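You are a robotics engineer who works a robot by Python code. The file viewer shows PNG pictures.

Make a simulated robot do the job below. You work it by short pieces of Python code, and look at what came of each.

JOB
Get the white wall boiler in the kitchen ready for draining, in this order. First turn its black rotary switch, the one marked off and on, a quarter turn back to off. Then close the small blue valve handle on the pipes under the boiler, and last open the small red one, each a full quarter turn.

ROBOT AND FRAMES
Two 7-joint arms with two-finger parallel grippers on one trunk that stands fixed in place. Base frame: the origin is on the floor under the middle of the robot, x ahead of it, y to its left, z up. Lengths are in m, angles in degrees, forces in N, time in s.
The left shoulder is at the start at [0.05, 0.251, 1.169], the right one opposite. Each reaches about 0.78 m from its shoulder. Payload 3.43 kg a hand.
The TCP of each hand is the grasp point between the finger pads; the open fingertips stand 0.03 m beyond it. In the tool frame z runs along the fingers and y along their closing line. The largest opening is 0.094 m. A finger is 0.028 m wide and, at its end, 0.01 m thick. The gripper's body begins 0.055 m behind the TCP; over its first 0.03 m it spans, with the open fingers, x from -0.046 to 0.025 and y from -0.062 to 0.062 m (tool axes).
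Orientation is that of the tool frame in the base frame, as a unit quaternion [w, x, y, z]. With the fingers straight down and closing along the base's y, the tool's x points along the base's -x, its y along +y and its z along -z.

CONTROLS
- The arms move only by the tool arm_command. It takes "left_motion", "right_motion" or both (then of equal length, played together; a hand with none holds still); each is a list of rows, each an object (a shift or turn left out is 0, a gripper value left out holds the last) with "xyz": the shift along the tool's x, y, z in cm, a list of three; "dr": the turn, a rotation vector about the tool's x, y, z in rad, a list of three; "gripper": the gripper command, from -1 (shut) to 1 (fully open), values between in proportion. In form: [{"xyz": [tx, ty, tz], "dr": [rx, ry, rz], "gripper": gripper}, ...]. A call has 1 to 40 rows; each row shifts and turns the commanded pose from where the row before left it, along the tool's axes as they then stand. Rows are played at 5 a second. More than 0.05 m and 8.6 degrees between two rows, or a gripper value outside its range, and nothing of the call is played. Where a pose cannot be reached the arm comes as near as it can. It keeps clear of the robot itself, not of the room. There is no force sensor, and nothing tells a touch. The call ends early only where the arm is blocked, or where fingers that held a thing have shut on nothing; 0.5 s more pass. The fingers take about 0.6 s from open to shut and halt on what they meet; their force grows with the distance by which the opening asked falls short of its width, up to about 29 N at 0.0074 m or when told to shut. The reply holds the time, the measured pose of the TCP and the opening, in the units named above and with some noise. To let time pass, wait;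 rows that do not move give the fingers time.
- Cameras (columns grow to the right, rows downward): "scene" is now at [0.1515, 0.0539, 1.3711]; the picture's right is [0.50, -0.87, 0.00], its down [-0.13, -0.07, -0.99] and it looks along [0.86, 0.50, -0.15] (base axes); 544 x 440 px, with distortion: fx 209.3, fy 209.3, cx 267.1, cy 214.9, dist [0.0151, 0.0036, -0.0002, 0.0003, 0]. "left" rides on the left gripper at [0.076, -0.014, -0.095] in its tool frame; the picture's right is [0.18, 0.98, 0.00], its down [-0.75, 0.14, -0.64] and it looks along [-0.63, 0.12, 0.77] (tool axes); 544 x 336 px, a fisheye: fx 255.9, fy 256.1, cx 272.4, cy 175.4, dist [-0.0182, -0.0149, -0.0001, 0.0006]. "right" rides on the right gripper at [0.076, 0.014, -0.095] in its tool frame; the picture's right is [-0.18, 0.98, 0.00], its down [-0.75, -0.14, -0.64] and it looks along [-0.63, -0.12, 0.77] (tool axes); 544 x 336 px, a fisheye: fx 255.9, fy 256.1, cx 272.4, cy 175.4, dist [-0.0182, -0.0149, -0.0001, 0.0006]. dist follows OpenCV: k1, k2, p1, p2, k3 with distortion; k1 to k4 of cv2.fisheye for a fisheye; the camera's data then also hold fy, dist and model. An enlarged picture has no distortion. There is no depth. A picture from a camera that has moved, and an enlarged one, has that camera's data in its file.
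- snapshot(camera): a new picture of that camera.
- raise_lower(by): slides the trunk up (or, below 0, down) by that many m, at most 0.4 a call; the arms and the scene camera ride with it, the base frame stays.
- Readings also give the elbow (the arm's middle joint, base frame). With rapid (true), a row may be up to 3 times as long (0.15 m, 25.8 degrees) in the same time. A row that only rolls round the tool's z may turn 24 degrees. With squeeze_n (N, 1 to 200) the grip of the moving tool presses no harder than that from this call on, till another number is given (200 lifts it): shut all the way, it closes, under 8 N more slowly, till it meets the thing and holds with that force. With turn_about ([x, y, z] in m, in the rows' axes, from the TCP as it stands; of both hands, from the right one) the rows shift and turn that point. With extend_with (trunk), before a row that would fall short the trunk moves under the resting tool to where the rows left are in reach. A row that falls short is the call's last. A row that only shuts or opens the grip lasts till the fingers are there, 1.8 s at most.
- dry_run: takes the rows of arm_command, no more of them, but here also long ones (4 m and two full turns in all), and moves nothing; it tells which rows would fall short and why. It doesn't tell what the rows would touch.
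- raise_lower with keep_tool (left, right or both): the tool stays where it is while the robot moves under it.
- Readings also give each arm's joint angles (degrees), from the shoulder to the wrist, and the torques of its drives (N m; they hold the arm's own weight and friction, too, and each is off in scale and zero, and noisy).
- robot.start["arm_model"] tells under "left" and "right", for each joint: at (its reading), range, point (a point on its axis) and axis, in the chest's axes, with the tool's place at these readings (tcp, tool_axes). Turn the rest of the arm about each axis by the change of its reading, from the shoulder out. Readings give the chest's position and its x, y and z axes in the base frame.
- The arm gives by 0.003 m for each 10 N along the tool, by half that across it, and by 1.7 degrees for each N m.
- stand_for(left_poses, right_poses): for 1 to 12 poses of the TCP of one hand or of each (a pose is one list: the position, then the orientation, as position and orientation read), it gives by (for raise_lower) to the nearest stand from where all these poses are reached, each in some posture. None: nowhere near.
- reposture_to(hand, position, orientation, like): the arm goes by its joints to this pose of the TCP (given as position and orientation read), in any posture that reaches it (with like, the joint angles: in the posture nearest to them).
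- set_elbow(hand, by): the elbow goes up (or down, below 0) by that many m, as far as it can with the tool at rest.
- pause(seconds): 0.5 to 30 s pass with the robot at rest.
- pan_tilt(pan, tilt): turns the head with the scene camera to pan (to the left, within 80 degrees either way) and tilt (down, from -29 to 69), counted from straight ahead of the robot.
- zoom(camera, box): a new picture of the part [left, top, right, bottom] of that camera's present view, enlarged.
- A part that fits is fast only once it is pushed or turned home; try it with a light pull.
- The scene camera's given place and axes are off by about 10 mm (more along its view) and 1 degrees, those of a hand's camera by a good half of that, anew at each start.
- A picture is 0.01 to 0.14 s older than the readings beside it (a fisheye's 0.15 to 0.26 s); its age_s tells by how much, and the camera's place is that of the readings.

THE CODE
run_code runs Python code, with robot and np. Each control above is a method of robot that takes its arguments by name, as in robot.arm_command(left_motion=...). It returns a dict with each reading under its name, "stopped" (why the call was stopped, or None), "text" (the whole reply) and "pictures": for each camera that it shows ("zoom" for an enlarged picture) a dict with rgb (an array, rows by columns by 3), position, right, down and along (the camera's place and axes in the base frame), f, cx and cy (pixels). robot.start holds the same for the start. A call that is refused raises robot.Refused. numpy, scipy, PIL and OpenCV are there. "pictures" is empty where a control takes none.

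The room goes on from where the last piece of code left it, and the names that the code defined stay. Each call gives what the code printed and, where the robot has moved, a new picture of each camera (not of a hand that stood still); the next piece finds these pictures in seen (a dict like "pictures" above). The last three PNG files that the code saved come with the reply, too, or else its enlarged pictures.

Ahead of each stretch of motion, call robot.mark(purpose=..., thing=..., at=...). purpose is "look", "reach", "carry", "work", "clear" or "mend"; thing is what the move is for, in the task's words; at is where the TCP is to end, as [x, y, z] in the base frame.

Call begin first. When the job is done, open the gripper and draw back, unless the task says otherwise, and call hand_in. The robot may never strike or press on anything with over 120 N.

Request:
begin()

```text
The code runs in /workdir/runs/start0.
clock: 0.0
left_position: [0.3173, 0.406, 1.369]
left_orientation: [0.002, 0.0, 1.0, 0.0]
left_gripper_width: 0.0939
left_joint angles: [1.4, 146.7, 16.3, 72.0, 144.9, -115.2, 3.4]
left_joint torques: [7.14, 7.72, 2.31, -4.62, 0.02, -0.1, -0.05]
left_elbow: [0.0636, 0.4083, 1.4174]
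right_position: [0.278, 0.0376, 1.37]
right_orientation: [0.001, 0.001, 1.0, 0.001]
right_gripper_width: 0.094
right_joint angles: [149.3, -5.2, -88.9, 55.6, -34.4, 115.2, -105.0]
right_joint torques: [8.39, 5.01, 2.42, -3.65, 0.03, 0.01, -0.06]
right_elbow: [0.1996, -0.2059, 1.4209]
trunk travel left (down, up): [-0.384, 0.047]
chest position: [0.0001, -0.0006, 1.1694]
chest axes: [[1.0, 0.0, 0.0], [0.0, 1.0, 0.0], [0.0, 0.0, 1.0]]
head pan, tilt: [30.1, 8.5]
at 0 s; pictures: scene, right, left
```

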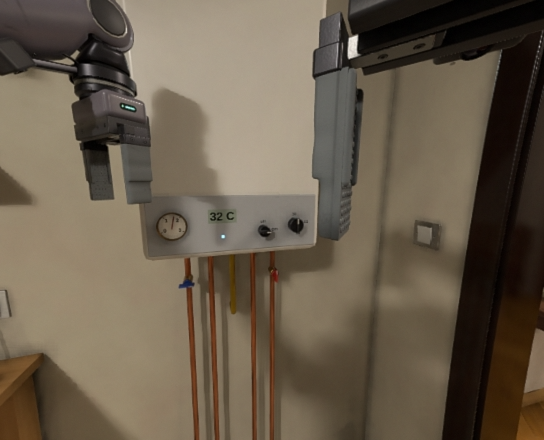

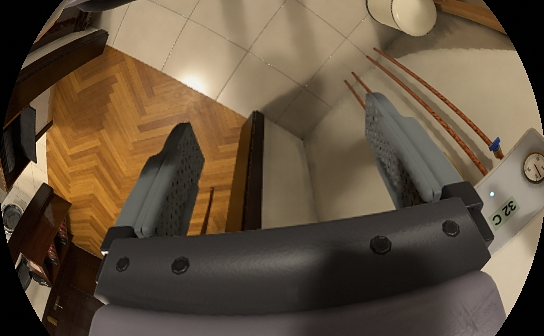

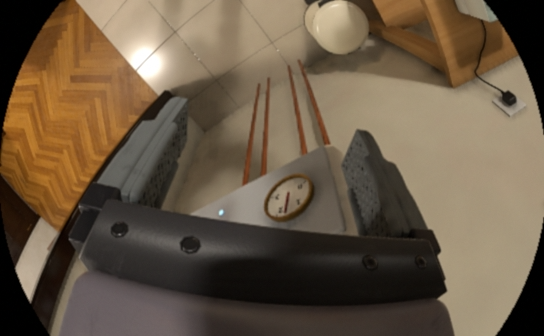

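```python
from PIL import Image
import json
print(robot.start.keys())
for k,v in robot.start['pictures'].items():
    print(k,{a:b for a,b in v.items() if a!='rgb'})
print(robot.start['arm_model'])
z1=robot.zoom(camera='scene',box=[240,195,330,255])
z2=robot.zoom(camera='scene',box=[160,255,220,310])
z3=robot.zoom(camera='scene',box=[245,250,305,300])
for z in (z1,z2,z3):
    print({a:b for a,b in z['pictures']['zoom'].items() if a!='rgb'}, z['pictures']['zoom']['rgb'].shape)
```

```text
dict_keys(['stopped', 'text', 'clock', 'left_position', 'left_orientation', 'left_gripper_width', 'left_joint angles', 'left_joint torques', 'left_elbow', 'right_position', 'right_orientation', 'right_gripper_width', 'right_joint angles', 'right_joint torques', 'right_elbow', 'trunk travel left (down, up)', 'chest position', 'chest axes', 'head pan, tilt', 'pictures', 'arm_model'])
scene {'position': array([0.1515, 0.0539, 1.3711]), 'right': array([ 0.5011, -0.8654,  0.    ]), 'down': array([-0.1285, -0.0744, -0.9889]), 'along': array([ 0.8558,  0.4956, -0.1485]), 'f': 209.3, 'cx': 267.1, 'cy': 214.9, 'fy': 209.3, 'dist': array([ 0.0151,  0.0036, -0.0002,  0.0003,  0.    ]), 'model': 'radial', 'age_s': 0.131}
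right {'position': array([0.201 , 0.052 , 1.4645]), 'right': array([0.1839, 0.9829, 0.0011]), 'down': array([ 0.7543, -0.1418,  0.641 ]), 'along': array([ 0.6302, -0.1171, -0.7675]), 'f': 255.9, 'cx': 272.4, 'cy': 175.4, 'fy': 256.1, 'dist': array([-0.0182, -0.0149, -0.0001,  0.0006]), 'model': 'fisheye', 'age_s': 0.239}
left {'position': array([0.2381, 0.3921, 1.4637]), 'right': array([-0.1832,  0.983 , -0.002 ]), 'down': array([0.7512, 0.1413, 0.6447]), 'along': array([ 0.6342,  0.1165, -0.7644]), 'f': 255.9, 'cx': 272.4, 'cy': 175.4, 'fy': 256.1, 'dist': array([-0.0182, -0.0149, -0.0001,  0.0006]), 'model': 'fisheye', 'age_s': 0.208}
{'left': {'at': [1.43, 146.67, 16.35, 72.01, 144.91, -115.17, 3.39], 'range': [[-66.0, 170.0], [-23.0, 147.0], [-147.0, 147.0], [2.0, 144.0], [-164.0, 164.0], [-115.0, 115.0], [-172.0, 172.0]], 'point': [[0.05, 0.1867, 0.0], [0.05, 0.2511, 0.0], [0.0481, 0.3002, 0.0746], [0.0629, 0.4099, 0.2522], [0.1398, 0.4169, 0.3064], [0.3165, 0.4063, 0.3902], [0.3166, 0.4063, 0.3352]], 'axis': [[0.0, -1.0, 0.0], [0.9997, 0.0, 0.025], [0.0208, -0.5494, -0.8353], [0.2945, 0.8018, -0.52], [-0.9023, 0.0539, -0.4278], [-0.0599, -0.9982, 0.0005], [-0.0028, 0.0006, 1.0]], 'slides': [False, False, False, False, False, False, False], 'tcp': [0.317, 0.4062, 0.2002], 'tool_axes': [[-1.0, 0.0007, -0.0028], [0.0007, 1.0, -0.0006], [0.0028, -0.0006, -1.0]]}, 'right': {'at': [149.3, -5.23, -88.95, 55.64, -34.44, 115.16, -105.01], 'range': [[-66.0, 170.0], [-23.0, 147.0], [-147.0, 147.0], [2.0, 144.0], [-164.0, 164.0], [-115.0, 115.0], [-172.0, 172.0]], 'point': [[0.05, -0.1867, 0.0], [0.05, -0.2511, 0.0], [0.0954, -0.243, 0.0765], [0.2, -0.2041, 0.2535], [0.2308, -0.1334, 0.3077], [0.277, 0.0377, 0.3912], [0.277, 0.0378, 0.3362]], 'axis': [[0.0, -1.0, 0.0], [0.8599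, 0.0, -0.5105], [0.5084, 0.0911, 0.8563], [-0.8589, -0.0183, 0.5119], [0.2355, 0.8733, 0.4264], [-0.9656, 0.2602, 0.0004], [0.0, 0.0014, -1.0]], 'slides': [False, False, False, False, False, False, False], 'tcp': [0.277, 0.0379, 0.2012], 'tool_axes': [[-1.0, 0.0012, 0.0], [0.0012, 1.0, 0.0014], [0.0, 0.0014, -1.0]]}}
{'position': array([0.1515, 0.0539, 1.3711]), 'right': array([ 0.5011, -0.8654,  0.    ]), 'down': array([-0.1285, -0.0744, -0.9889]), 'along': array([ 0.8558,  0.4956, -0.1485]), 'f': 1266.4, 'cx': 163.7, 'cy': 159.6, 'age_s': 0.131} (442, 544, 3)
{'position': array([0.1515, 0.0539, 1.3711]), 'right': array([ 0.5011, -0.8654,  0.    ]), 'down': array([-0.1285, -0.0744, -0.9889]), 'along': array([ 0.8558,  0.4956, -0.1485]), 'f': 1686.3, 'cx': 890.7, 'cy': -321.6, 'age_s': 0.131} (442, 544, 3)
{'position': array([0.1515, 0.0539, 1.3711]), 'right': array([ 0.5011, -0.8654,  0.    ]), 'down': array([-0.1285, -0.0744, -0.9889]), 'along': array([ 0.8558,  0.4956, -0.1485]), 'f': 1857.4, 'cx': 202.2, 'cy': -311.5, 'age_s': 0.131} (442, 544, 3)
at 0 s; pictures: 002_zoom.png, 003_zoom.png, 004_zoom.png
```

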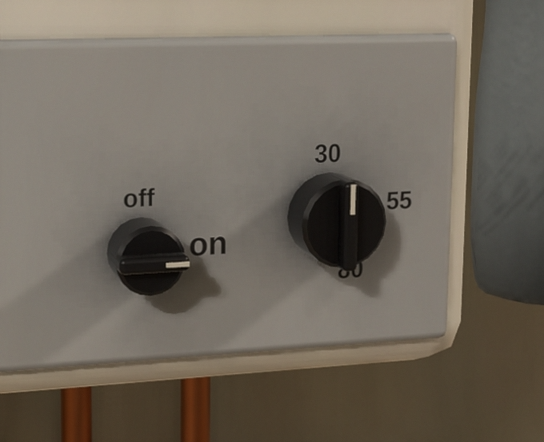

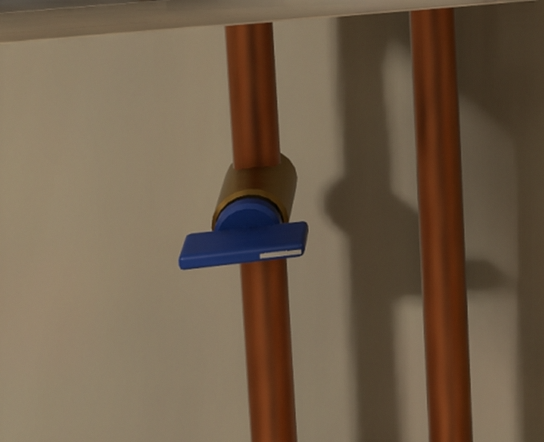

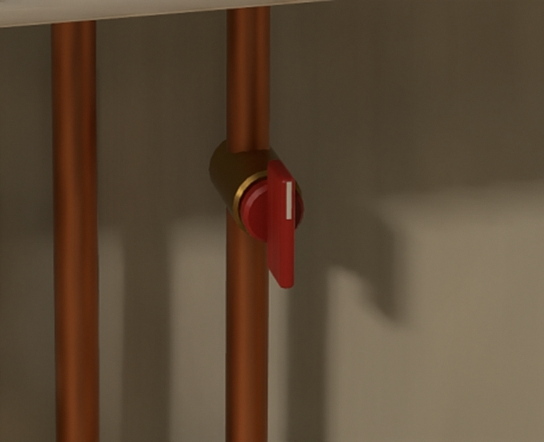

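```python
import cv2
from scipy.spatial.transform import Rotation as Rot
def ray(p,u,v):
    f=p['f']; fy=p.get('fy',f)
    K=np.array([[f,0,p['cx']],[0,fy,p['cy']],[0,0,1.]])
    pt=np.array([[[u,v]]],float)
    m=p.get('model')
    if m=='fisheye':
        xd=(u-p['cx'])/f; yd=(v-p['cy'])/fy
        rd=np.hypot(xd,yd); k=p['dist']; th=rd
        for _ in range(30):
            g=th*(1+k[0]*th**2+k[1]*th**4+k[2]*th**6+k[3]*th**8)-rd
            dg=1+3*k[0]*th**2+5*k[1]*th**4+7*k[2]*th**6+9*k[3]*th**8
            th-=g/dg
        c=np.array([np.sin(th)*xd/max(rd,1e-9),np.sin(th)*yd/max(rd,1e-9),np.cos(th)])
    elif m=='radial':
        x,y=cv2.undistortPoints(pt,K,np.array(p['dist']))[0,0]; c=np.array([x,y,1])
    else:
        c=np.array([(u-p['cx'])/f,(v-p['cy'])/fy,1])
    d=c[0]*np.array(p['right'])+c[1]*np.array(p['down'])+c[2]*np.array(p['along'])
    return np.array(p['position']),d/np.linalg.norm(d)
def proj(p,X):
    X=np.array(X,float)-np.array(p['position'])
    c=np.array([X@p['right'],X@p['down'],X@p['along']])
    f=p['f']; fy=p.get('fy',f); m=p.get('model')
    if m=='fisheye':
        r=np.hypot(c[0],c[1]); th=np.arctan2(r,c[2]); k=p['dist']
        rd=th*(1+k[0]*th**2+k[1]*th**4+k[2]*th**6+k[3]*th**8)
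        return np.array([p['cx']+f*rd*c[0]/r,p['cy']+fy*rd*c[1]/r])
    x,y=c[0]/c[2],c[1]/c[2]
    if m=='radial':
        k=p['dist']; r2=x*x+y*y; s=1+k[0]*r2+k[1]*r2*r2
        x,y=x*s+2*k[2]*x*y+k[3]*(r2+2*x*x), y*s+k[2]*(r2+2*y*y)+2*k[3]*x*y
    return np.array([p['cx']+f*x,p['cy']+fy*y])
def tri(rays):
    A=np.zeros((3,3));b=np.zeros(3)
    for o,d in rays:
        M=np.eye(3)-np.outer(d,d);A+=M;b+=M@o
    X=np.linalg.solve(A,b)
    return X,[float(np.linalg.norm(np.cross(X-o,d))) for o,d in rays]
Z1,Z2,Z3=[z['pictures']['zoom'] for z in (z1,z2,z3)]
ZS=robot.zoom(camera='scene',box=[135,185,255,275])['pictures']['zoom']
ZL=robot.zoom(camera='left',box=[200,135,360,240])['pictures']['zoom']
ZR=robot.zoom(camera='right',box=[460,120,544,240])['pictures']['zoom']
for z in (ZS,ZL,ZR):
    print({a:b for a,b in z.items() if a!='rgb'}, z['rgb'].shape)
```

```text
{'position': array([0.1515, 0.0539, 1.3711]), 'right': array([ 0.5011, -0.8654,  0.    ]), 'down': array([-0.1285, -0.0744, -0.9889]), 'along': array([ 0.8558,  0.4956, -0.1485]), 'f': 954.9, 'cx': 599.1, 'cy': 152.0, 'age_s': 0.131} (442, 544, 3)
{'position': array([0.2381, 0.3921, 1.4637]), 'right': array([-0.1827,  0.9831, -0.0022]), 'down': array([0.7515, 0.1411, 0.6444]), 'along': array([ 0.634 ,  0.116 , -0.7647]), 'f': 818.6, 'cx': 244.0, 'cy': 229.5, 'age_s': 0.208} (544, 544, 3)
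{'position': array([0.201 , 0.052 , 1.4645]), 'right': array([0.1837, 0.9829, 0.0013]), 'down': array([ 0.7542, -0.1417,  0.6412]), 'along': array([ 0.6304, -0.1168, -0.7673]), 'f': 126.8, 'cx': 271.8, 'cy': 271.8, 'age_s': 0.239} (544, 544, 3)
at 0 s; pictures: 005_zoom.png, 006_zoom.png, 007_zoom.png
```

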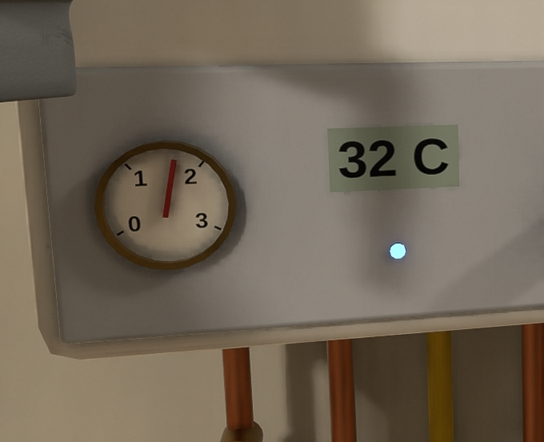

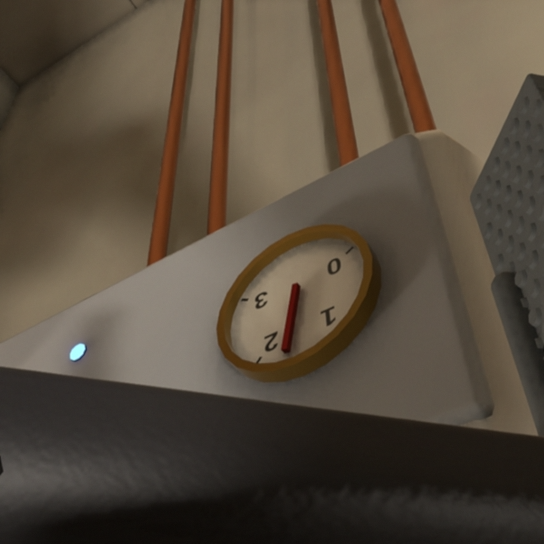

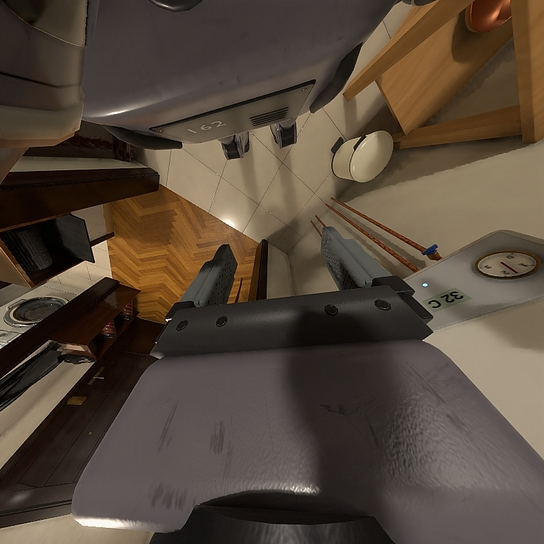

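```python
S0=robot.start['pictures']
led,e=tri([ray(ZS,398,251),ray(ZL,78,352),ray(ZR,425,285)]);print('led',led,e)
print(tri([ray(ZS,398,251),ray(ZL,78,352)]))
ga,e=tri([ray(ZS,165.5,217),ray(ZL,296,285),ray(ZR,502,263)]);print('needle base',ga,e)
gt,e=tri([ray(ZS,174,160),ray(ZL,286,349)]);print('needle tip',gt,e)
c1,e=tri([ray(ZS,61,342),ray(ZL,413,134)]);print('panel LL',c1,e)
print(tri([ray(ZS,134,224),ray(ZL,334,266)]),tri([ray(ZS,202,220),ray(ZL,261,300)]))
bl,e=tri([ray(Z2,243,250),ray(ZR,430,250)]);print('blue',bl,e)
# panel's horizontal direction from the top and bottom edges
def plane_n(p,a,b,q=None):
    n=np.cross(ray(p,*a)[1],ray(q or p,*b)[1]);return n/np.linalg.norm(n)
nb=plane_n(ZS,(61,342),(445,336),Z1); nt=plane_n(ZS,(80,68),(455,36),Z1)
d=np.cross(nb,nt);d/=np.linalg.norm(d);print(d,np.degrees(np.arctan2(d[1],d[0])))
d=np.cross(nb,[0,0,1]);d/=np.linalg.norm(d);print(d,np.degrees(np.arctan2(d[1],d[0])))
nl=plane_n(ZL,(410,133),(0,345))
d=np.cross(nl,[0,0,1]);d/=np.linalg.norm(d);print(d,np.degrees(np.arctan2(d[1],d[0])))
Image.fromarray(S0['scene']['rgb']).resize((1088,880),Image.LANCZOS).save('s.png')
Image.fromarray(S0['left']['rgb']).resize((1088,672),Image.LANCZOS).save('l.png')
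Image.fromarray(S0['right']['rgb']).resize((1088,672),Image.LANCZOS).save('r.png')
```

```text
led [0.48885755 0.37049711 1.25225911] [0.007591412984859062, 0.002484405051382056, 0.005388936653039548]
(array([0.49503322, 0.37025683, 1.25004903]), [0.004386096128041778, 0.004386096128041665])
needle base [0.41563135 0.43994524 1.276433  ] [0.005487649145968636, 0.0023517763183404225, 0.003352577194137753]
needle tip [0.42237488 0.43679412 1.30054983] [0.004121778326817381, 0.004121778326817719]
panel LL [0.38952843 0.47980541 1.21850919] [0.0027739119963526575, 0.0027739119963526475]
(array([0.41064079, 0.45135147, 1.27227222]), [0.003398865533799356, 0.0033988655337996317]) (array([0.43105595, 0.43133561, 1.27191307]), [0.003882195008554837, 0.0038821950085548887])
blue [0.51910463 0.53770408 1.08412322] [0.005321708776855122, 0.005321708776855086]
[ 0.69989677 -0.71424241 -0.00151536] -45.58121324433208
[-0.69654295  0.7175151   0.        ] 134.15029859646387
[-0.69937256  0.71475732  0.        ] 134.3766858918348
at 0 s; pictures: s.png, l.png, r.png
```

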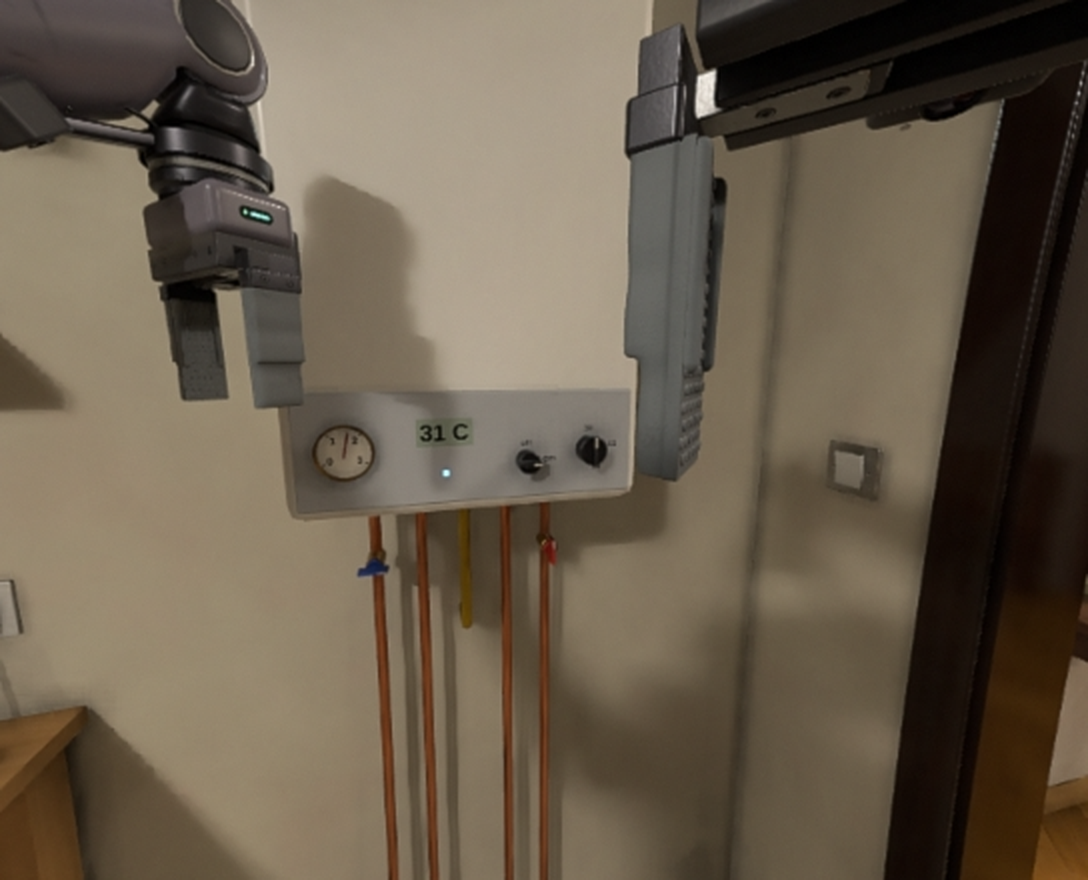

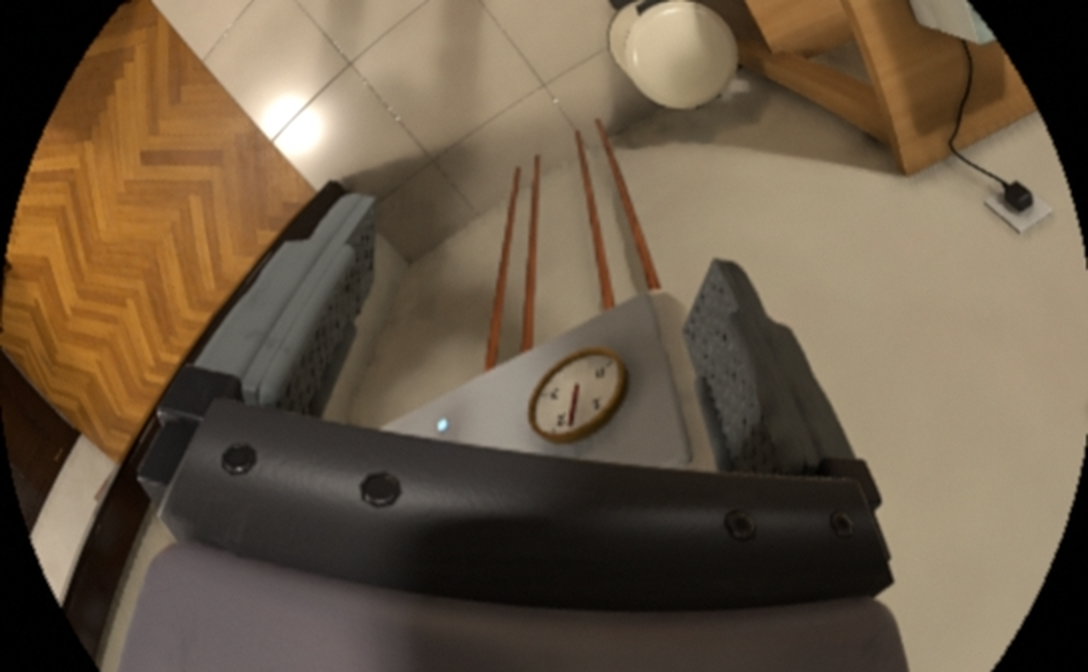

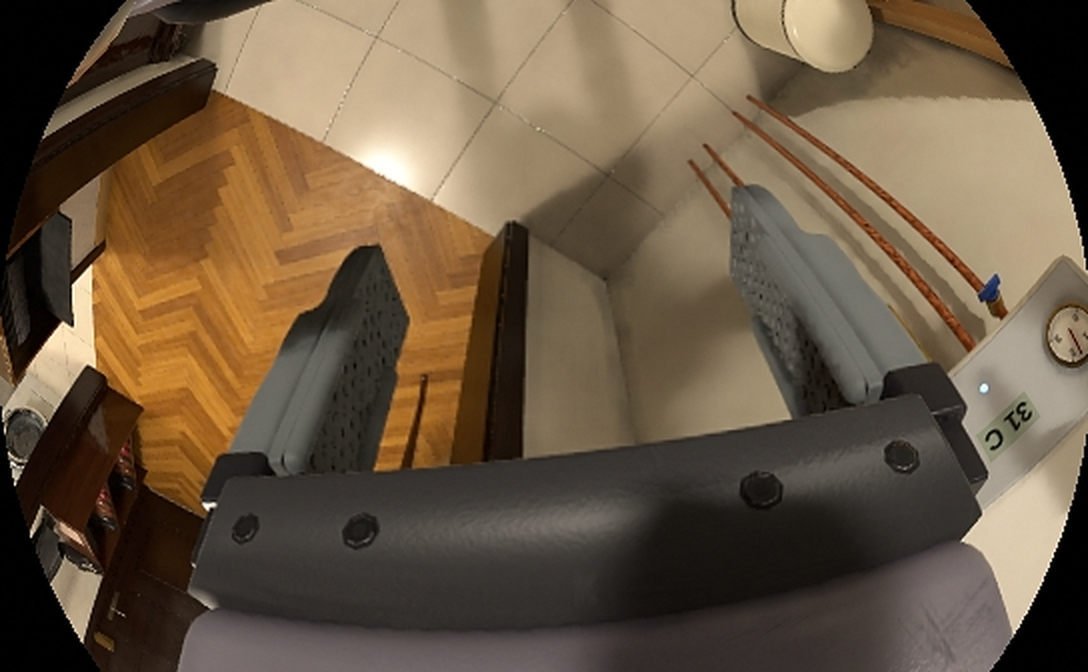

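```python
ang=np.radians(44.3)
N=np.array([np.cos(ang),np.sin(ang),0]); Rr=np.array([np.sin(ang),-np.cos(ang),0]); U=np.array([0,0,1.])
def W(X): X=np.array(X); return np.round([X@N,X@Rr,X[2]],4)   # depth, right, up
def B(w): return w[0]*N+w[1]*Rr+w[2]*U
def hit(p,u,v,dn):
    o,d=ray(p,u,v); return o+d*(dn-o@N)/(d@N)
print('led',W(led),'LL',W(c1),'needle',W(ga),'blue',W(bl))
for nm,uv,dn in [('off',(139,198),.612),('on',(208,244),.612),('base',(142,253),.612),('barL',(121,267),.585),('barR',(190,264),.585),('knob2',(330,217),.612),('LR',(445,336),.612),('bottom',(200,377),.615)]:
    print(nm,W(hit(Z1,*uv,dn)))
# pipes
def vline(obs):
    A=[];b=[]
    for o,d in obs:
        n=np.array([-d[1],d[0]]);n/=np.linalg.norm(n);A.append(n);b.append(n@o[:2])
    x,res,_,_=np.linalg.lstsq(np.array(A),np.array(b),rcond=None)
    return W([x[0],x[1],0]),np.round(np.array(A)@x-b,4)
print('pipe1',vline([ray(Z2,252,80),ray(Z2,271,400),ray(ZL,424,125),ray(ZL,388,5),ray(S0['right'],960/2,265/2)]))
print('pipe2',vline([ray(Z2,435,80),ray(Z2,448,400),ray(ZL,348,155),ray(ZL,324,5),ray(S0['right'],960/2,335/2)]))
print('pipe3',vline([ray(Z3,74,80),ray(Z3,77,400),ray(ZL,217,225),ray(ZL,227,5)]))
print('pipe4',vline([ray(Z3,248,80),ray(Z3,247,400),ray(ZL,157,255),ray(ZL,190,5)]))
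for dn in (0.72,0.74,0.76):
    print(dn,'blue',W(hit(Z2,180,264,dn)),W(hit(Z2,304,252,dn)),'red',W(hit(Z3,289,177,dn)),W(hit(Z3,288,288,dn)))
print(W(robot.start['left_position']),W(robot.start['right_position']),W([0.05,0.251,1.169]),W([0.05,-0.251,1.169]),W(S0['scene']['position']))
```

```text
led [0.6086 0.0763 1.2523] LL [ 0.6139 -0.0713  1.2185] needle [ 0.6047 -0.0246  1.2764] blue [ 0.7471 -0.0223  1.0841]
off [0.612  0.1756 1.2844]
on [0.612  0.2032 1.2649]
base [0.612  0.1767 1.2628]
barL [0.585  0.1625 1.2643]
barR [0.585  0.1885 1.2639]
knob2 [0.612  0.254  1.2732]
LR [0.612  0.3061 1.2202]
bottom [0.615  0.2011 1.2101]
pipe1 (array([ 0.8373, -0.0293,  0.    ]), array([ 0.0062,  0.0063, -0.0011, -0.0015, -0.0102]))
pipe2 (array([0.8429, 0.043 , 0.    ]), array([ 0.0048,  0.0046, -0.0003, -0.0012, -0.008 ]))
pipe3 (array([0.8551, 0.1935, 0.    ]), array([ 0.0001, -0.0001,  0.0004, -0.0004]))
pipe4 (array([0.8555, 0.2667, 0.    ]), array([-0.    ,  0.0001,  0.0013, -0.0013]))
0.72 blue [ 0.72   -0.0338  1.0922] [0.72   0.0057 1.0915] red [0.72   0.2431 1.1132] [0.72   0.2431 1.0731]
0.74 blue [ 0.74   -0.0373  1.0825] [0.74   0.0036 1.0817] red [0.74   0.2493 1.1042] [0.74   0.2492 1.0627]
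0.76 blue [ 0.76   -0.0408  1.0727] [0.76   0.0014 1.072 ] red [0.76   0.2554 1.0952] [0.76   0.2553 1.0524]
[ 0.5106 -0.069   1.369 ] [0.2252 0.1672 1.37  ] [ 0.2111 -0.1447  1.169 ] [-0.1395  0.2146  1.169 ] [0.1461 0.0672 1.3711]
at 0 s; pictures: none, as the robot has not moved
```

```python
from scipy.spatial.transform import Slerp
def q2R(q): return Rot.from_quat([q[1],q[2],q[3],q[0]]).as_matrix()
def R2q(R):
    q=Rot.from_matrix(R).as_quat(); return [float(q[3]),float(q[0]),float(q[1]),float(q[2])]
def Rface(clock,n=None):
    # tool z along wall normal, tool x (camera side) at 'clock' degrees clockwise from up, as seen by the robot
    z=N if n is None else n/np.linalg.norm(n)
    r=np.cross(z,U); r/=np.linalg.norm(r); u=np.cross(r,z)
    a=np.radians(clock); x=np.cos(a)*u+np.sin(a)*r
    return np.column_stack([x,np.cross(z,x),z])
def pose(w,clock): return [float(v) for v in B(w)]+R2q(Rface(clock))
for c in [(90,0),(-90,-180)]:
    print(c,'R switch',robot.stand_for(right_poses=[pose((d,.176,1.263),k) for d in (.49,.575) for k in c])['text'])
    print(c,'L switch',robot.stand_for(left_poses=[pose((d,.176,1.263),k) for d in (.51,.575) for k in c])['text'])
    print(c,'L blue',robot.stand_for(left_poses=[pose((d,-.025,1.058),k) for d in (.70,.79) for k in c])['text'])
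    print(c,'L red',robot.stand_for(left_poses=[pose((d,.265,1.058),k) for d in (.70,.785) for k in c])['text'])
AM=robot.start['arm_model']
def fk(hand,q,chest=np.array([0,0,1.1694])):
    m=AM[hand]; T=np.eye(4); pts=[];axs=[]
    for i in range(7):
        a=np.array(m['axis'][i]);a=a/np.linalg.norm(a);p=np.array(m['point'][i])
        pts.append(T[:3,:3]@p+T[:3,3]+chest);axs.append(T[:3,:3]@a)
        Ri=Rot.from_rotvec(a*np.radians(q[i]-m['at'][i])).as_matrix()
        Ti=np.eye(4);Ti[:3,:3]=Ri;Ti[:3,3]=p-Ri@p;T=T@Ti
    return T[:3,:3]@np.array(m['tcp'])+T[:3,3]+chest, T[:3,:3]@np.array(m['tool_axes']).T, np.array(pts),np.array(axs)
def rows_from(p0,R0,poses,grips=None):
    rows=[];p=np.array(p0);R=R0
    for i,(pn,Rn) in enumerate(poses):
        r={'xyz':[float(v) for v in R.T@(pn-p)*100],'dr':[float(v) for v in Rot.from_matrix(R.T@Rn).as_rotvec()]}
        if grips is not None and grips[i] is not None: r['gripper']=float(grips[i])
        rows.append(r);p,R=pn,Rn
    return rows
def ease(n):
    t=np.arange(1,n+1)/n; return 0.5*t+0.5*(t*t*(3-2*t))
def path(p0,R0,p1,R1,n,via=None):
    s=ease(n); sl=Slerp([0,1],Rot.from_matrix([R0,R1])); p0=np.array(p0)
    out=[]
    for t in s:
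        t=min(t,1.0)
        p=p0+(p1-p0)*t if via is None else (1-t)**2*p0+2*t*(1-t)*via+t*t*p1
        out.append((p,sl(t).as_matrix()))
    return out
st=robot.start
def cur(h,s=None):
    s=s or st; return np.array(s[h+'_position']),q2R(s[h+'_orientation'])
for c in (90,-90):
    p0,R0=cur('right')
    ps=path(p0,R0,B((.50,.176,1.263)),Rface(c),22)
    print(c,np.degrees(Rot.from_matrix(R0.T@Rface(c)).magnitude()))
    ps+=[(B((.575,.176,1.263)),Rface(c)),(B((.575,.176,1.263)),Rface(c-92))]
    print(robot.dry_run(right_motion=rows_from(p0,R0,ps))['text'])
    p0,R0=cur('left')
    ps=path(p0,R0,B((.69,-.025,1.058)),Rface(c),22,via=B((.47,-.05,1.05)))
    print(c,np.degrees(Rot.from_matrix(R0.T@Rface(c)).magnitude()))
    ps+=[(B((.785,-.025,1.058)),Rface(c)),(B((.785,-.025,1.058)),Rface(c-92)),(B((.71,-.025,1.058)),Rface(c-90)),(B((.71,.265,1.058)),Rface(c-90)),(B((.785,.265,1.058)),Rface(c-90)),(B((.785,.265,1.058)),Rface(c))]
    print(robot.dry_run(left_motion=rows_from(p0,R0,ps))['text'])
```

```text
(90, 0) R switch by: None
(90, 0) L switch by: 0.0
(90, 0) L blue by: 0.0
(90, 0) L red by: None
(-90, -180) R switch by: None
(-90, -180) L switch by: 0.0
(-90, -180) L blue by: 0.0
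(-90, -180) L red by: None
90 148.15836296982792
right hand would fall short: row 23, 24 (row 23: the arm would meet the robot's body; short by 0.056 m and 0.0 degrees; no clear posture reaches the last pose from here; it does with the tool turned by [7.0, -7.0, 11.0] degrees about the base axes; with extend_with the robot looks for a place from which the rows are in reach)
90 147.9703191775748
left hand would fall short: row 12, 13, 14, 15, 16, 17, 18, 19, 20, 21, 22, 23, 24, 25, 26, 27, 28 (row 12: joint 4 at its end (1 is at the shoulder); short by 0.013 m and 6.0 degrees; another posture of the arm reaches the last pose; with extend_with the robot looks for a place from which the rows are in reach)
-90 98.49147356823521
right hand would fall short: row 17, 23, 24 (row 17: the arm would meet the robot's body; short by 0.007 m and 2.0 degrees; no clear posture reaches the last pose from here; it does with the tool turned by [0.0, 0.0, 15.0] degrees about the base axes; with extend_with the robot looks for a place from which the rows are in reach)
-90 98.5900579787662
left hand would fall short: row 26, 27, 28 (row 26: joint 1, 2 at its end (1 is at the shoulder); short by 0.141 m and 0.0 degrees; another posture of the arm reaches the last pose; with extend_with the robot looks for a place from which the rows are in reach)
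at 0 s; pictures: scene
```

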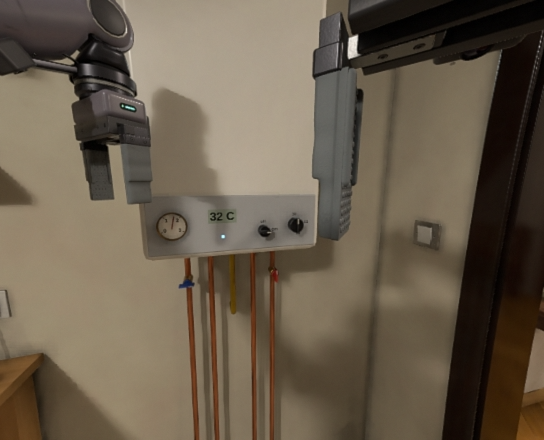

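```python
for lat in (.255,.265,.275):
  for d in (.70,.73,.75,.77,.785,.80,.815):
    print(lat,d,[robot.stand_for(left_poses=[pose((d,lat,1.058),k)])['text'] for k in (0,90,-180,-90)])
```

```text
0.255 0.7 ['by: -0.1', 'by: -0.1', 'by: -0.1', 'by: -0.1']
0.255 0.73 ['by: -0.1', 'by: -0.1', 'by: -0.1', 'by: -0.1']
0.255 0.75 ['by: -0.1', 'by: -0.1', 'by: -0.1', 'by: -0.1']
0.255 0.77 ['by: -0.1', 'by: -0.1', 'by: -0.1', 'by: -0.1']
0.255 0.785 ['by: -0.1', 'by: -0.1', 'by: -0.1', 'by: -0.1']
0.255 0.8 ['by: None', 'by: None', 'by: None', 'by: None']
0.255 0.815 ['by: None', 'by: None', 'by: None', 'by: None']
0.265 0.7 ['by: -0.1', 'by: -0.1', 'by: -0.1', 'by: -0.1']
0.265 0.73 ['by: -0.1', 'by: -0.1', 'by: -0.1', 'by: -0.1']
0.265 0.75 ['by: -0.1', 'by: -0.1', 'by: -0.1', 'by: -0.1']
0.265 0.77 ['by: -0.1', 'by: -0.1', 'by: -0.1', 'by: -0.1']
0.265 0.785 ['by: None', 'by: None', 'by: None', 'by: None']
0.265 0.8 ['by: None', 'by: None', 'by: None', 'by: None']
0.265 0.815 ['by: None', 'by: None', 'by: None', 'by: None']
0.275 0.7 ['by: -0.1', 'by: -0.1', 'by: -0.1', 'by: -0.1']
0.275 0.73 ['by: -0.1', 'by: -0.1', 'by: -0.1', 'by: -0.1']
0.275 0.75 ['by: -0.1', 'by: -0.1', 'by: -0.1', 'by: -0.1']
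0.275 0.77 ['by: None', 'by: None', 'by: None', 'by: None']
0.275 0.785 ['by: None', 'by: None', 'by: None', 'by: None']
0.275 0.8 ['by: None', 'by: None', 'by: None', 'by: None']
0.275 0.815 ['by: None', 'by: None', 'by: None', 'by: None']
at 0 s; pictures: scene
```

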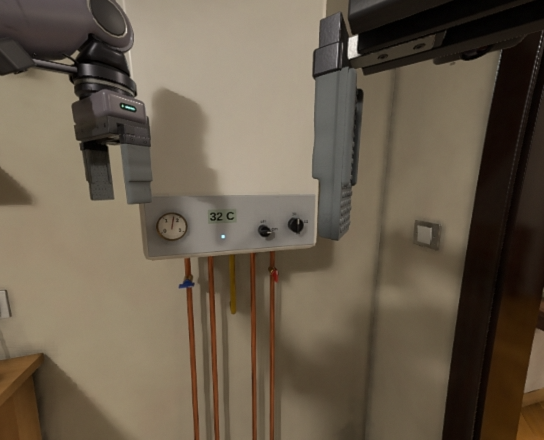

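```python
from scipy.optimize import least_squares
rng=np.random.default_rng(0)
lo,hi=np.array(AM['left']['range']).T
def ik(hand,p,R,q0,chest=np.array([0,0,1.1694]),w=1e-5):
    def f(q):
        t,Rt,_,_=fk(hand,q,chest)
        return np.r_[t-p,0.3*Rot.from_matrix(R.T@Rt).as_rotvec(),w*(q-q0)]
    r=least_squares(f,np.clip(q0,lo+.01,hi-.01),bounds=(lo,hi))
    return r.x,np.linalg.norm(r.fun[:6])
def family(w,c,dz=0,n=40):
    out=[];ch=np.array([0,0,1.1694+dz])
    for _ in range(n):
        q,e=ik('left',B(w),Rface(c),rng.uniform(lo,hi),ch)
        if e<1e-3: out.append(q)
    out.sort(key=lambda q:fk('left',q,ch)[2][3][2])
    for q in out: print(np.round(q),W(fk('left',q,ch)[2][3]))
print('switch pre');family((.52,.176,1.263),-90,n=30)
print('red');family((.77,.265,1.058),-180,-.1,n=20)
p0,R0=cur('left')
for c in (-90,90):
  for d in (.50,.53):
    ps=path(p0,R0,B((d,.176,1.263)),Rface(c),22)
    ps+=[(B((.575,.176,1.263)),Rface(c)),(B((.575,.176,1.263)),Rface(c-92)),(B((.52,.176,1.263)),Rface(c-92))]
    print(c,d,robot.dry_run(left_motion=rows_from(p0,R0,ps))['text'])
```

```text
switch pre
[ 46. -22. -15. 114. 107.  81. 105.] [0.2786 0.0864 0.9933]
[ 46. -23. -15. 114. -73. -80. -76.] [0.2759 0.0874 0.9936]
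[ 52.  -6. -25. 114. -61. -97. -69.] [0.3573 0.0546 1.0025]
[ 133.   25. -119.  114. -137.  115. -158.] [ 0.4385 -0.077   1.3503]
[ 143.   18. -131.  114.   54. -106.   30.] [ 0.3977 -0.0737  1.3911]
[ 156.    3. -147.  114.   68.  -88.   40.] [ 0.3131 -0.0552  1.4351]
red
[  65.   -1.   -7.   48.  114.   54. -119.] [0.4049 0.0557 0.9634]
[ 65.  -5.   3.  48. -74. -50.  59.] [0.3913 0.0681 0.9634]
[ 68.   7. -27.  48. -49. -62.  67.] [0.4329 0.0309 0.9748]
[ 71.  12. -42.  48. -37. -66.  72.] [0.4489 0.0169 0.99  ]
[ 72.  13. -43.  48. -36. -66.  72.] [0.4502 0.0158 0.9915]
[  75.  -23.   53.   48.   54.   30. -115.] [0.336  0.119  1.0076]
[  75.  -23.   53.   48.   54.   30. -115.] [0.336  0.119  1.0076]
[ 82.  19. -74.  48. -13. -72.  85.] [ 0.4708 -0.0014  1.0372]
[  93.   19. -102.   48.    8.  -72.   96.] [ 0.4727 -0.0019  1.0827]
[103. -23. 127.  48. 123. -31. 119.] [0.3377 0.1207 1.1196]
[103. -23. 127.  48. 123. -31. 119.] [0.3377 0.1207 1.1196]
[103. -23. 127.  48. 123. -31. 119.] [0.3377 0.1207 1.1196]
[ 104.   14. -131.   48.   30.  -68.  108.] [0.4575 0.013  1.1276]
[ 104.   14. -132.   48.   31.  -68.  108.] [0.4564 0.0141 1.1295]
[ 107.   12. -140.   48. -143.   66.  -69.] [0.4497 0.0203 1.1389]
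[108. -17. 147.  48. 101. -38. 125.] [0.3555 0.1053 1.1443]
-90 0.5 left hand would fall short: row 16, 17, 18, 19, 20, 21, 22, 23, 25 (row 16: joint 2, 6 at its end (1 is at the shoulder); short by 0.015 m and 5.0 degrees; another posture of the arm reaches the last pose; with extend_with the robot looks for a place from which the rows are in reach)
-90 0.53 left hand would fall short: row 17, 18, 19, 20, 21, 22, 25 (row 17: joint 2, 6 at its end (1 is at the shoulder); short by 0.006 m and 2.0 degrees; another posture of the arm reaches the last pose; with extend_with the robot looks for a place from which the rows are in reach)
90 0.5 left hand would fall short: row 19, 20, 21, 22, 23, 24, 25 (row 19: joint 6, 7 at its end (1 is at the shoulder); short by 0.009 m and 5.0 degrees; another posture of the arm reaches the last pose; with extend_with the robot looks for a place from which the rows are in reach)
90 0.53 left hand would fall short: row 20, 21, 22, 23, 24, 25 (row 20: joint 6, 7 at its end (1 is at the shoulder); short by 0.009 m and 5.0 degrees; another posture of the arm reaches the last pose; with extend_with the robot looks for a place from which the rows are in reach)
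at 0 s; pictures: scene
```

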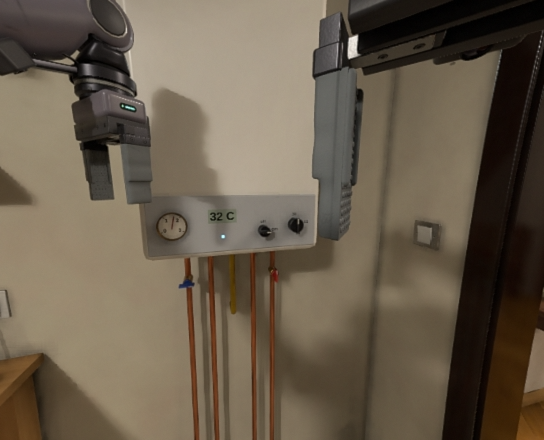

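```python
qs=np.array(robot.start['left_joint angles'])
tool_pts=np.array([[x,y,z] for x in(-.015,.015) for y in(-.06,.06) for z in(.03,)]+[[x,y,z] for x in(-.046,.025) for y in(-.062,.062) for z in(-.055,-.11)]+[[.10,y,z] for y in(-.04,.02) for z in(-.075,-.125)])
def boxdist(w):
    l=np.array([.60,-.10,1.2]);h=np.array([.92,.33,2.0]);d=np.maximum(l-w,w-h)
    return np.linalg.norm(np.maximum(d,0)) if (d>0).any() else d.max()
def simj(qa,qb,ch=np.array([0,0,1.1694]),verbose=False):
    pa=fk('left',qa,ch)[0];pb=fk('left',qb,ch)[0];dev=0;low=9;cl=9;L=0;pp=pa
    for t in np.linspace(0,1,21):
        p,R,pts,_=fk('left',qa+(qb-qa)*t,ch)
        s=np.clip((p-pa)@(pb-pa)/max(1e-9,(pb-pa)@(pb-pa)),0,1);dev=max(dev,np.linalg.norm(p-pa-s*(pb-pa)));low=min(low,p[2])
        c=min([boxdist(W(p+R@x)) for x in tool_pts]+[boxdist(W(x))-.06 for x in list(pts[2:])+[(pts[4]+pts[5])/2]]);cl=min(cl,c);L+=np.linalg.norm(p-pp);pp=p
        if verbose: print(round(t,2),'tcp',W(p),'wrist',W(pts[5]),'elb',W(pts[3]),round(c,3))
    return round(dev,3),round(min(pa[2],pb[2])-low,3),round(cl,3),round(L,3)
for c in (-90,90):
  for q0 in ([50,-10,-23,114,-64,-93,-71],[50,-10,-23,114,116,93,109],[60,10,-35,114,-50,-110,-65],[60,10,-35,114,130,110,115],[143,18,-131,114,54,-106,30],[156,3,-147,114,68,-88,40]):
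    q0=np.array(q0,float)
    if c==90: q0[6]-=180*np.sign(q0[6])
    q,e=ik('left',B((.51,.176,1.263)),Rface(c),q0)
    print(c,np.round(q),round(e,4),simj(qs,q))
```

```text
-90 [ 50. -11. -24. 114. -66. -94. -71.] 0.0 (np.float64(0.413), np.float64(0.262), np.float64(-0.043), np.float64(1.052))
-90 [ 50. -11. -24. 114. 114.  94. 109.] 0.0 (np.float64(0.236), np.float64(0.022), np.float64(-0.109), np.float64(0.598))
-90 [  60.    5.  -36.  114.  -51. -111.  -61.] 0.0 (np.float64(0.392), np.float64(0.232), np.float64(-0.055), np.float64(1.006))
-90 [ 60.   5. -37. 114. 129. 111. 119.] 0.0 (np.float64(0.243), np.float64(0.0), np.float64(-0.121), np.float64(0.593))
-90 [ 143.   18. -130.  114.   55. -107.   31.] 0.0 (np.float64(0.316), np.float64(0.211), np.float64(-0.078), np.float64(0.881))
-90 [ 157.    3. -146.  114.   69.  -89.   41.] 0.0 (np.float64(0.298), np.float64(0.21), np.float64(-0.086), np.float64(0.903))
90 [ 50. -11. -24. 114. -66. -94. 109.] 0.0 (np.float64(0.413), np.float64(0.262), np.float64(-0.043), np.float64(1.052))
90 [ 50. -11. -24. 114. 114.  94. -71.] 0.0 (np.float64(0.236), np.float64(0.022), np.float64(-0.097), np.float64(0.598))
90 [  60.    5.  -36.  114.  -51. -111.  119.] 0.0 (np.float64(0.392), np.float64(0.232), np.float64(-0.055), np.float64(1.006))
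90 [ 60.   5. -37. 114. 129. 111. -61.] 0.0 (np.float64(0.243), np.float64(0.0), np.float64(-0.124), np.float64(0.593))
90 [ 143.   18. -130.  114.   55. -107. -149.] 0.0 (np.float64(0.316), np.float64(0.211), np.float64(-0.078), np.float64(0.881))
90 [ 157.    3. -146.  114.   69.  -89. -139.] 0.0 (np.float64(0.298), np.float64(0.21), np.float64(-0.086), np.float64(0.903))
at 0 s; pictures: none, as the robot has not moved
```

```python
from scipy.interpolate import CubicSpline
def dls(poses,q,ch=np.array([0,0,1.1694]),verbose=False):
    q=np.array(q,float);out=[];errs=[]
    for p,R in poses:
        for it in range(25):
            t,Rt,pts,ax=fk('left',q,ch)
            e=np.r_[p-t,0.3*Rot.from_matrix(R@Rt.T).as_rotvec()]
            if np.linalg.norm(e)<2e-4:break
            J=np.vstack([np.cross(ax,t-pts).T,0.3*ax.T])
            for k in range(3):
                dq=J.T@np.linalg.solve(J@J.T+1e-4*np.eye(6),e)
                bad=((q>=hi-1e-6)&(dq>0))|((q<=lo+1e-6)&(dq<0))
                if not bad.any():break
                J[:,bad]=0
            dq=np.degrees(dq);dq*=min(1,10/max(1e-9,np.abs(dq).max()))
            q=np.clip(q+dq,lo,hi)
        out.append(q.copy());errs.append(np.linalg.norm(e))
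        if verbose:print(np.round(q),round(errs[-1],4),W(p),W(pts[5]))
    return np.array(out),np.array(errs)
p0,R0=cur('left'); pT=B((.52,.176,1.263))
def optpath(qT,K=4):
    ts=np.linspace(0,1,K+2);tt=np.linspace(0,1,16)
    def build(x): return CubicSpline(ts,np.vstack([np.clip(qs,lo,hi),x.reshape(K,7),qT]))
    def f(x):
        cs=build(x);r=[];Q=cs(tt);D=cs(tt,1)
        for t,q,dq in zip(tt,Q,D):
            p,R,pts,ax=fk('left',q)
            r+=list(8*(p-(p0+(pT-p0)*t)))
            J=np.vstack([np.cross(ax,p-pts).T,0.3*ax.T]);nv=np.linalg.svd(J)[2][-1]
            r.append(0.5*abs(nv@np.radians(dq)))
            r.append(40*max(0,max((p+tool_pts@R.T)@N)-.57))
            r+=list(0.1*np.maximum(0,np.maximum(q-hi+2,lo+2-q)))
            r+=list(0.06*np.radians(dq))
        return np.array(r)
    x0=np.array([qs+(qT-qs)*t for t in ts[1:-1]]).ravel()
    r=least_squares(f,x0,max_nfev=25,x_scale=30)
    return build(r.x),r.cost
cands={}
for nm,c,q0 in (('B-90',-90,[50,-10,-23,114,116,93,109]),('B90',90,[50,-10,-23,114,116,93,-71]),('A-90',-90,[50,-10,-23,114,-64,-93,-71])):
    qT,_=ik('left',pT,Rface(c),np.array(q0,float))
    cs,cost=optpath(qT);cands[nm]=cs
    ps=[fk('left',q)[:2] for q in cs(np.linspace(0,1,37)[1:])]
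    tot=sum(np.linalg.norm(r['dr']) for r in rows_from(p0,R0,ps))
    print(nm,cost,'total turn',np.degrees(tot))
    for q in cs(np.linspace(0,1,9)):
        p,R,pts,_=fk('left',q);print('  ',np.round(q),W(p),W(pts[5]))
    Q,E=dls(ps,qs);print('dls end',np.round(Q[-1]),E.max())
    ps+=[(B((.575,.176,1.263)),Rface(c)),(B((.575,.176,1.263)),Rface(c-92)),(B((.52,.176,1.263)),Rface(c-92))]
    print(robot.dry_run(left_motion=rows_from(p0,R0,ps))['text'])
```

```text
B-90 1.320744822735723 total turn 312.09766976779304
   [   1.  147.   16.   72.  145. -115.    3.] [ 0.5111 -0.0689  1.3694] [ 0.5105 -0.0696  1.5594]
   [ 14. 143.  15.  90. 143. -92.  19.] [ 0.5038 -0.0381  1.3579] [ 0.4557 -0.0878  1.5349]
   [ 28. 135.   6. 108. 135. -64.  39.] [ 0.5152 -0.0128  1.3409] [ 0.4318 -0.1204  1.4734]
   [ 39. 126.  -6. 122. 128. -33.  55.] [0.5146 0.0261 1.3291] [ 0.4343 -0.1331  1.3948]
   [ 42. 115. -19. 129. 124.  -5.  58.] [0.5171 0.0601 1.3202] [ 0.4588 -0.1207  1.3153]
   [ 39.  94. -29. 131. 124.  22.  60.] [0.5204 0.0943 1.3039] [ 0.4734 -0.0703  1.2217]
   [ 37.  57. -32. 133. 125.  49.  73.] [0.5076 0.1234 1.2943] [0.4213 0.0252 1.1564]
   [ 39.  17. -30. 129. 123.  74.  92.] [0.5125 0.1428 1.2748] [0.3495 0.1084 1.1836]
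   [ 50. -10. -23. 114. 116.  93. 109.] [0.52  0.176 1.263] [0.33   0.1759 1.263 ]
dls end [ 50. -12. -21. 114. 114.  91. 109.] 2.6741039853204108e-05
left hand would fall short: row 38, 39 (row 38: the arm would meet the robot's body; short by 0.0 m and 27.0 degrees; another posture of the arm reaches the last pose; with extend_with the robot looks for a place from which the rows are in reach)
B90 1.321276104347687 total turn 271.3542987077278
   [   1.  147.   16.   72.  145. -115.    3.] [ 0.5111 -0.0689  1.3694] [ 0.5105 -0.0696  1.5594]
   [ 12. 137.  21.  89. 139. -98.  -3.] [ 0.5016 -0.0449  1.3568] [ 0.4626 -0.0954  1.5357]
   [ 18. 116.  25. 101. 134. -79. -19.] [ 0.5048 -0.0083  1.3429] [ 0.4713 -0.1382  1.4774]
   [ 19.  91.  25. 112. 131. -56. -31.] [0.5024 0.0377 1.3366] [ 0.5042 -0.1469  1.3816]
   [ 16.  69.  18. 123. 132. -26. -30.] [0.4963 0.0761 1.325 ] [ 0.5107 -0.1031  1.2637]
   [ 16.  48.   5. 131. 133.   6. -27.] [0.5029 0.0915 1.3051] [ 0.4677 -0.0397  1.1723]
   [ 23.  27. -11. 135. 131.  35. -34.] [0.5101 0.1088 1.2876] [0.403  0.031  1.1512]
   [ 35.   6. -22. 130. 125.  64. -50.] [0.5113 0.1455 1.2797] [0.3486 0.1019 1.1918]
   [ 50. -10. -23. 114. 115.  93. -71.] [0.52  0.176 1.263] [0.33   0.176  1.2629]
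dls end [ 51.  -9. -24. 114. 117.  95. -70.] 4.649398138611376e-05
every row is in reach
A-90 1.410331128881733 total turn 233.31087371929604
   [   1.  147.   16.   72.  145. -115.    3.] [ 0.5111 -0.0689  1.3694] [ 0.5105 -0.0696  1.5594]
   [ 14. 133.  25.  93. 134. -94. -16.] [ 0.5009 -0.0364  1.3553] [ 0.4475 -0.0993  1.5265]
   [ 25. 115.  26. 113. 115. -78. -34.] [ 0.5056 -0.0196  1.3393] [ 0.4153 -0.1314  1.4636]
   [ 30.  95.  23. 128.  89. -65. -49.] [0.5134 0.0204 1.3293] [ 0.4104 -0.1291  1.3855]
   [ 25.  75.  18. 137.  57. -49. -57.] [0.5105 0.0635 1.3232] [ 0.4194 -0.102   1.3031]
   [ 21.  53.  10. 142.  23. -41. -60.] [0.5111 0.0837 1.3   ] [ 0.4198 -0.0652  1.2253]
   [ 26.  28.  -5. 141. -11. -50. -63.] [0.5154 0.1102 1.2827] [ 3.9240e-01 -4.0000e-04  1.1893e+00]
   [ 38.   5. -19. 133. -41. -70. -66.] [0.5139 0.1478 1.2827] [0.348  0.0847 1.2149]
   [ 50. -10. -23. 114. -65. -93. -71.] [0.52  0.176 1.263] [0.33   0.176  1.2631]
dls end [ 50. -10. -23. 114. -64. -94. -71.] 2.051666806283762e-05
every row is in reach
at 0 s; pictures: scene
```

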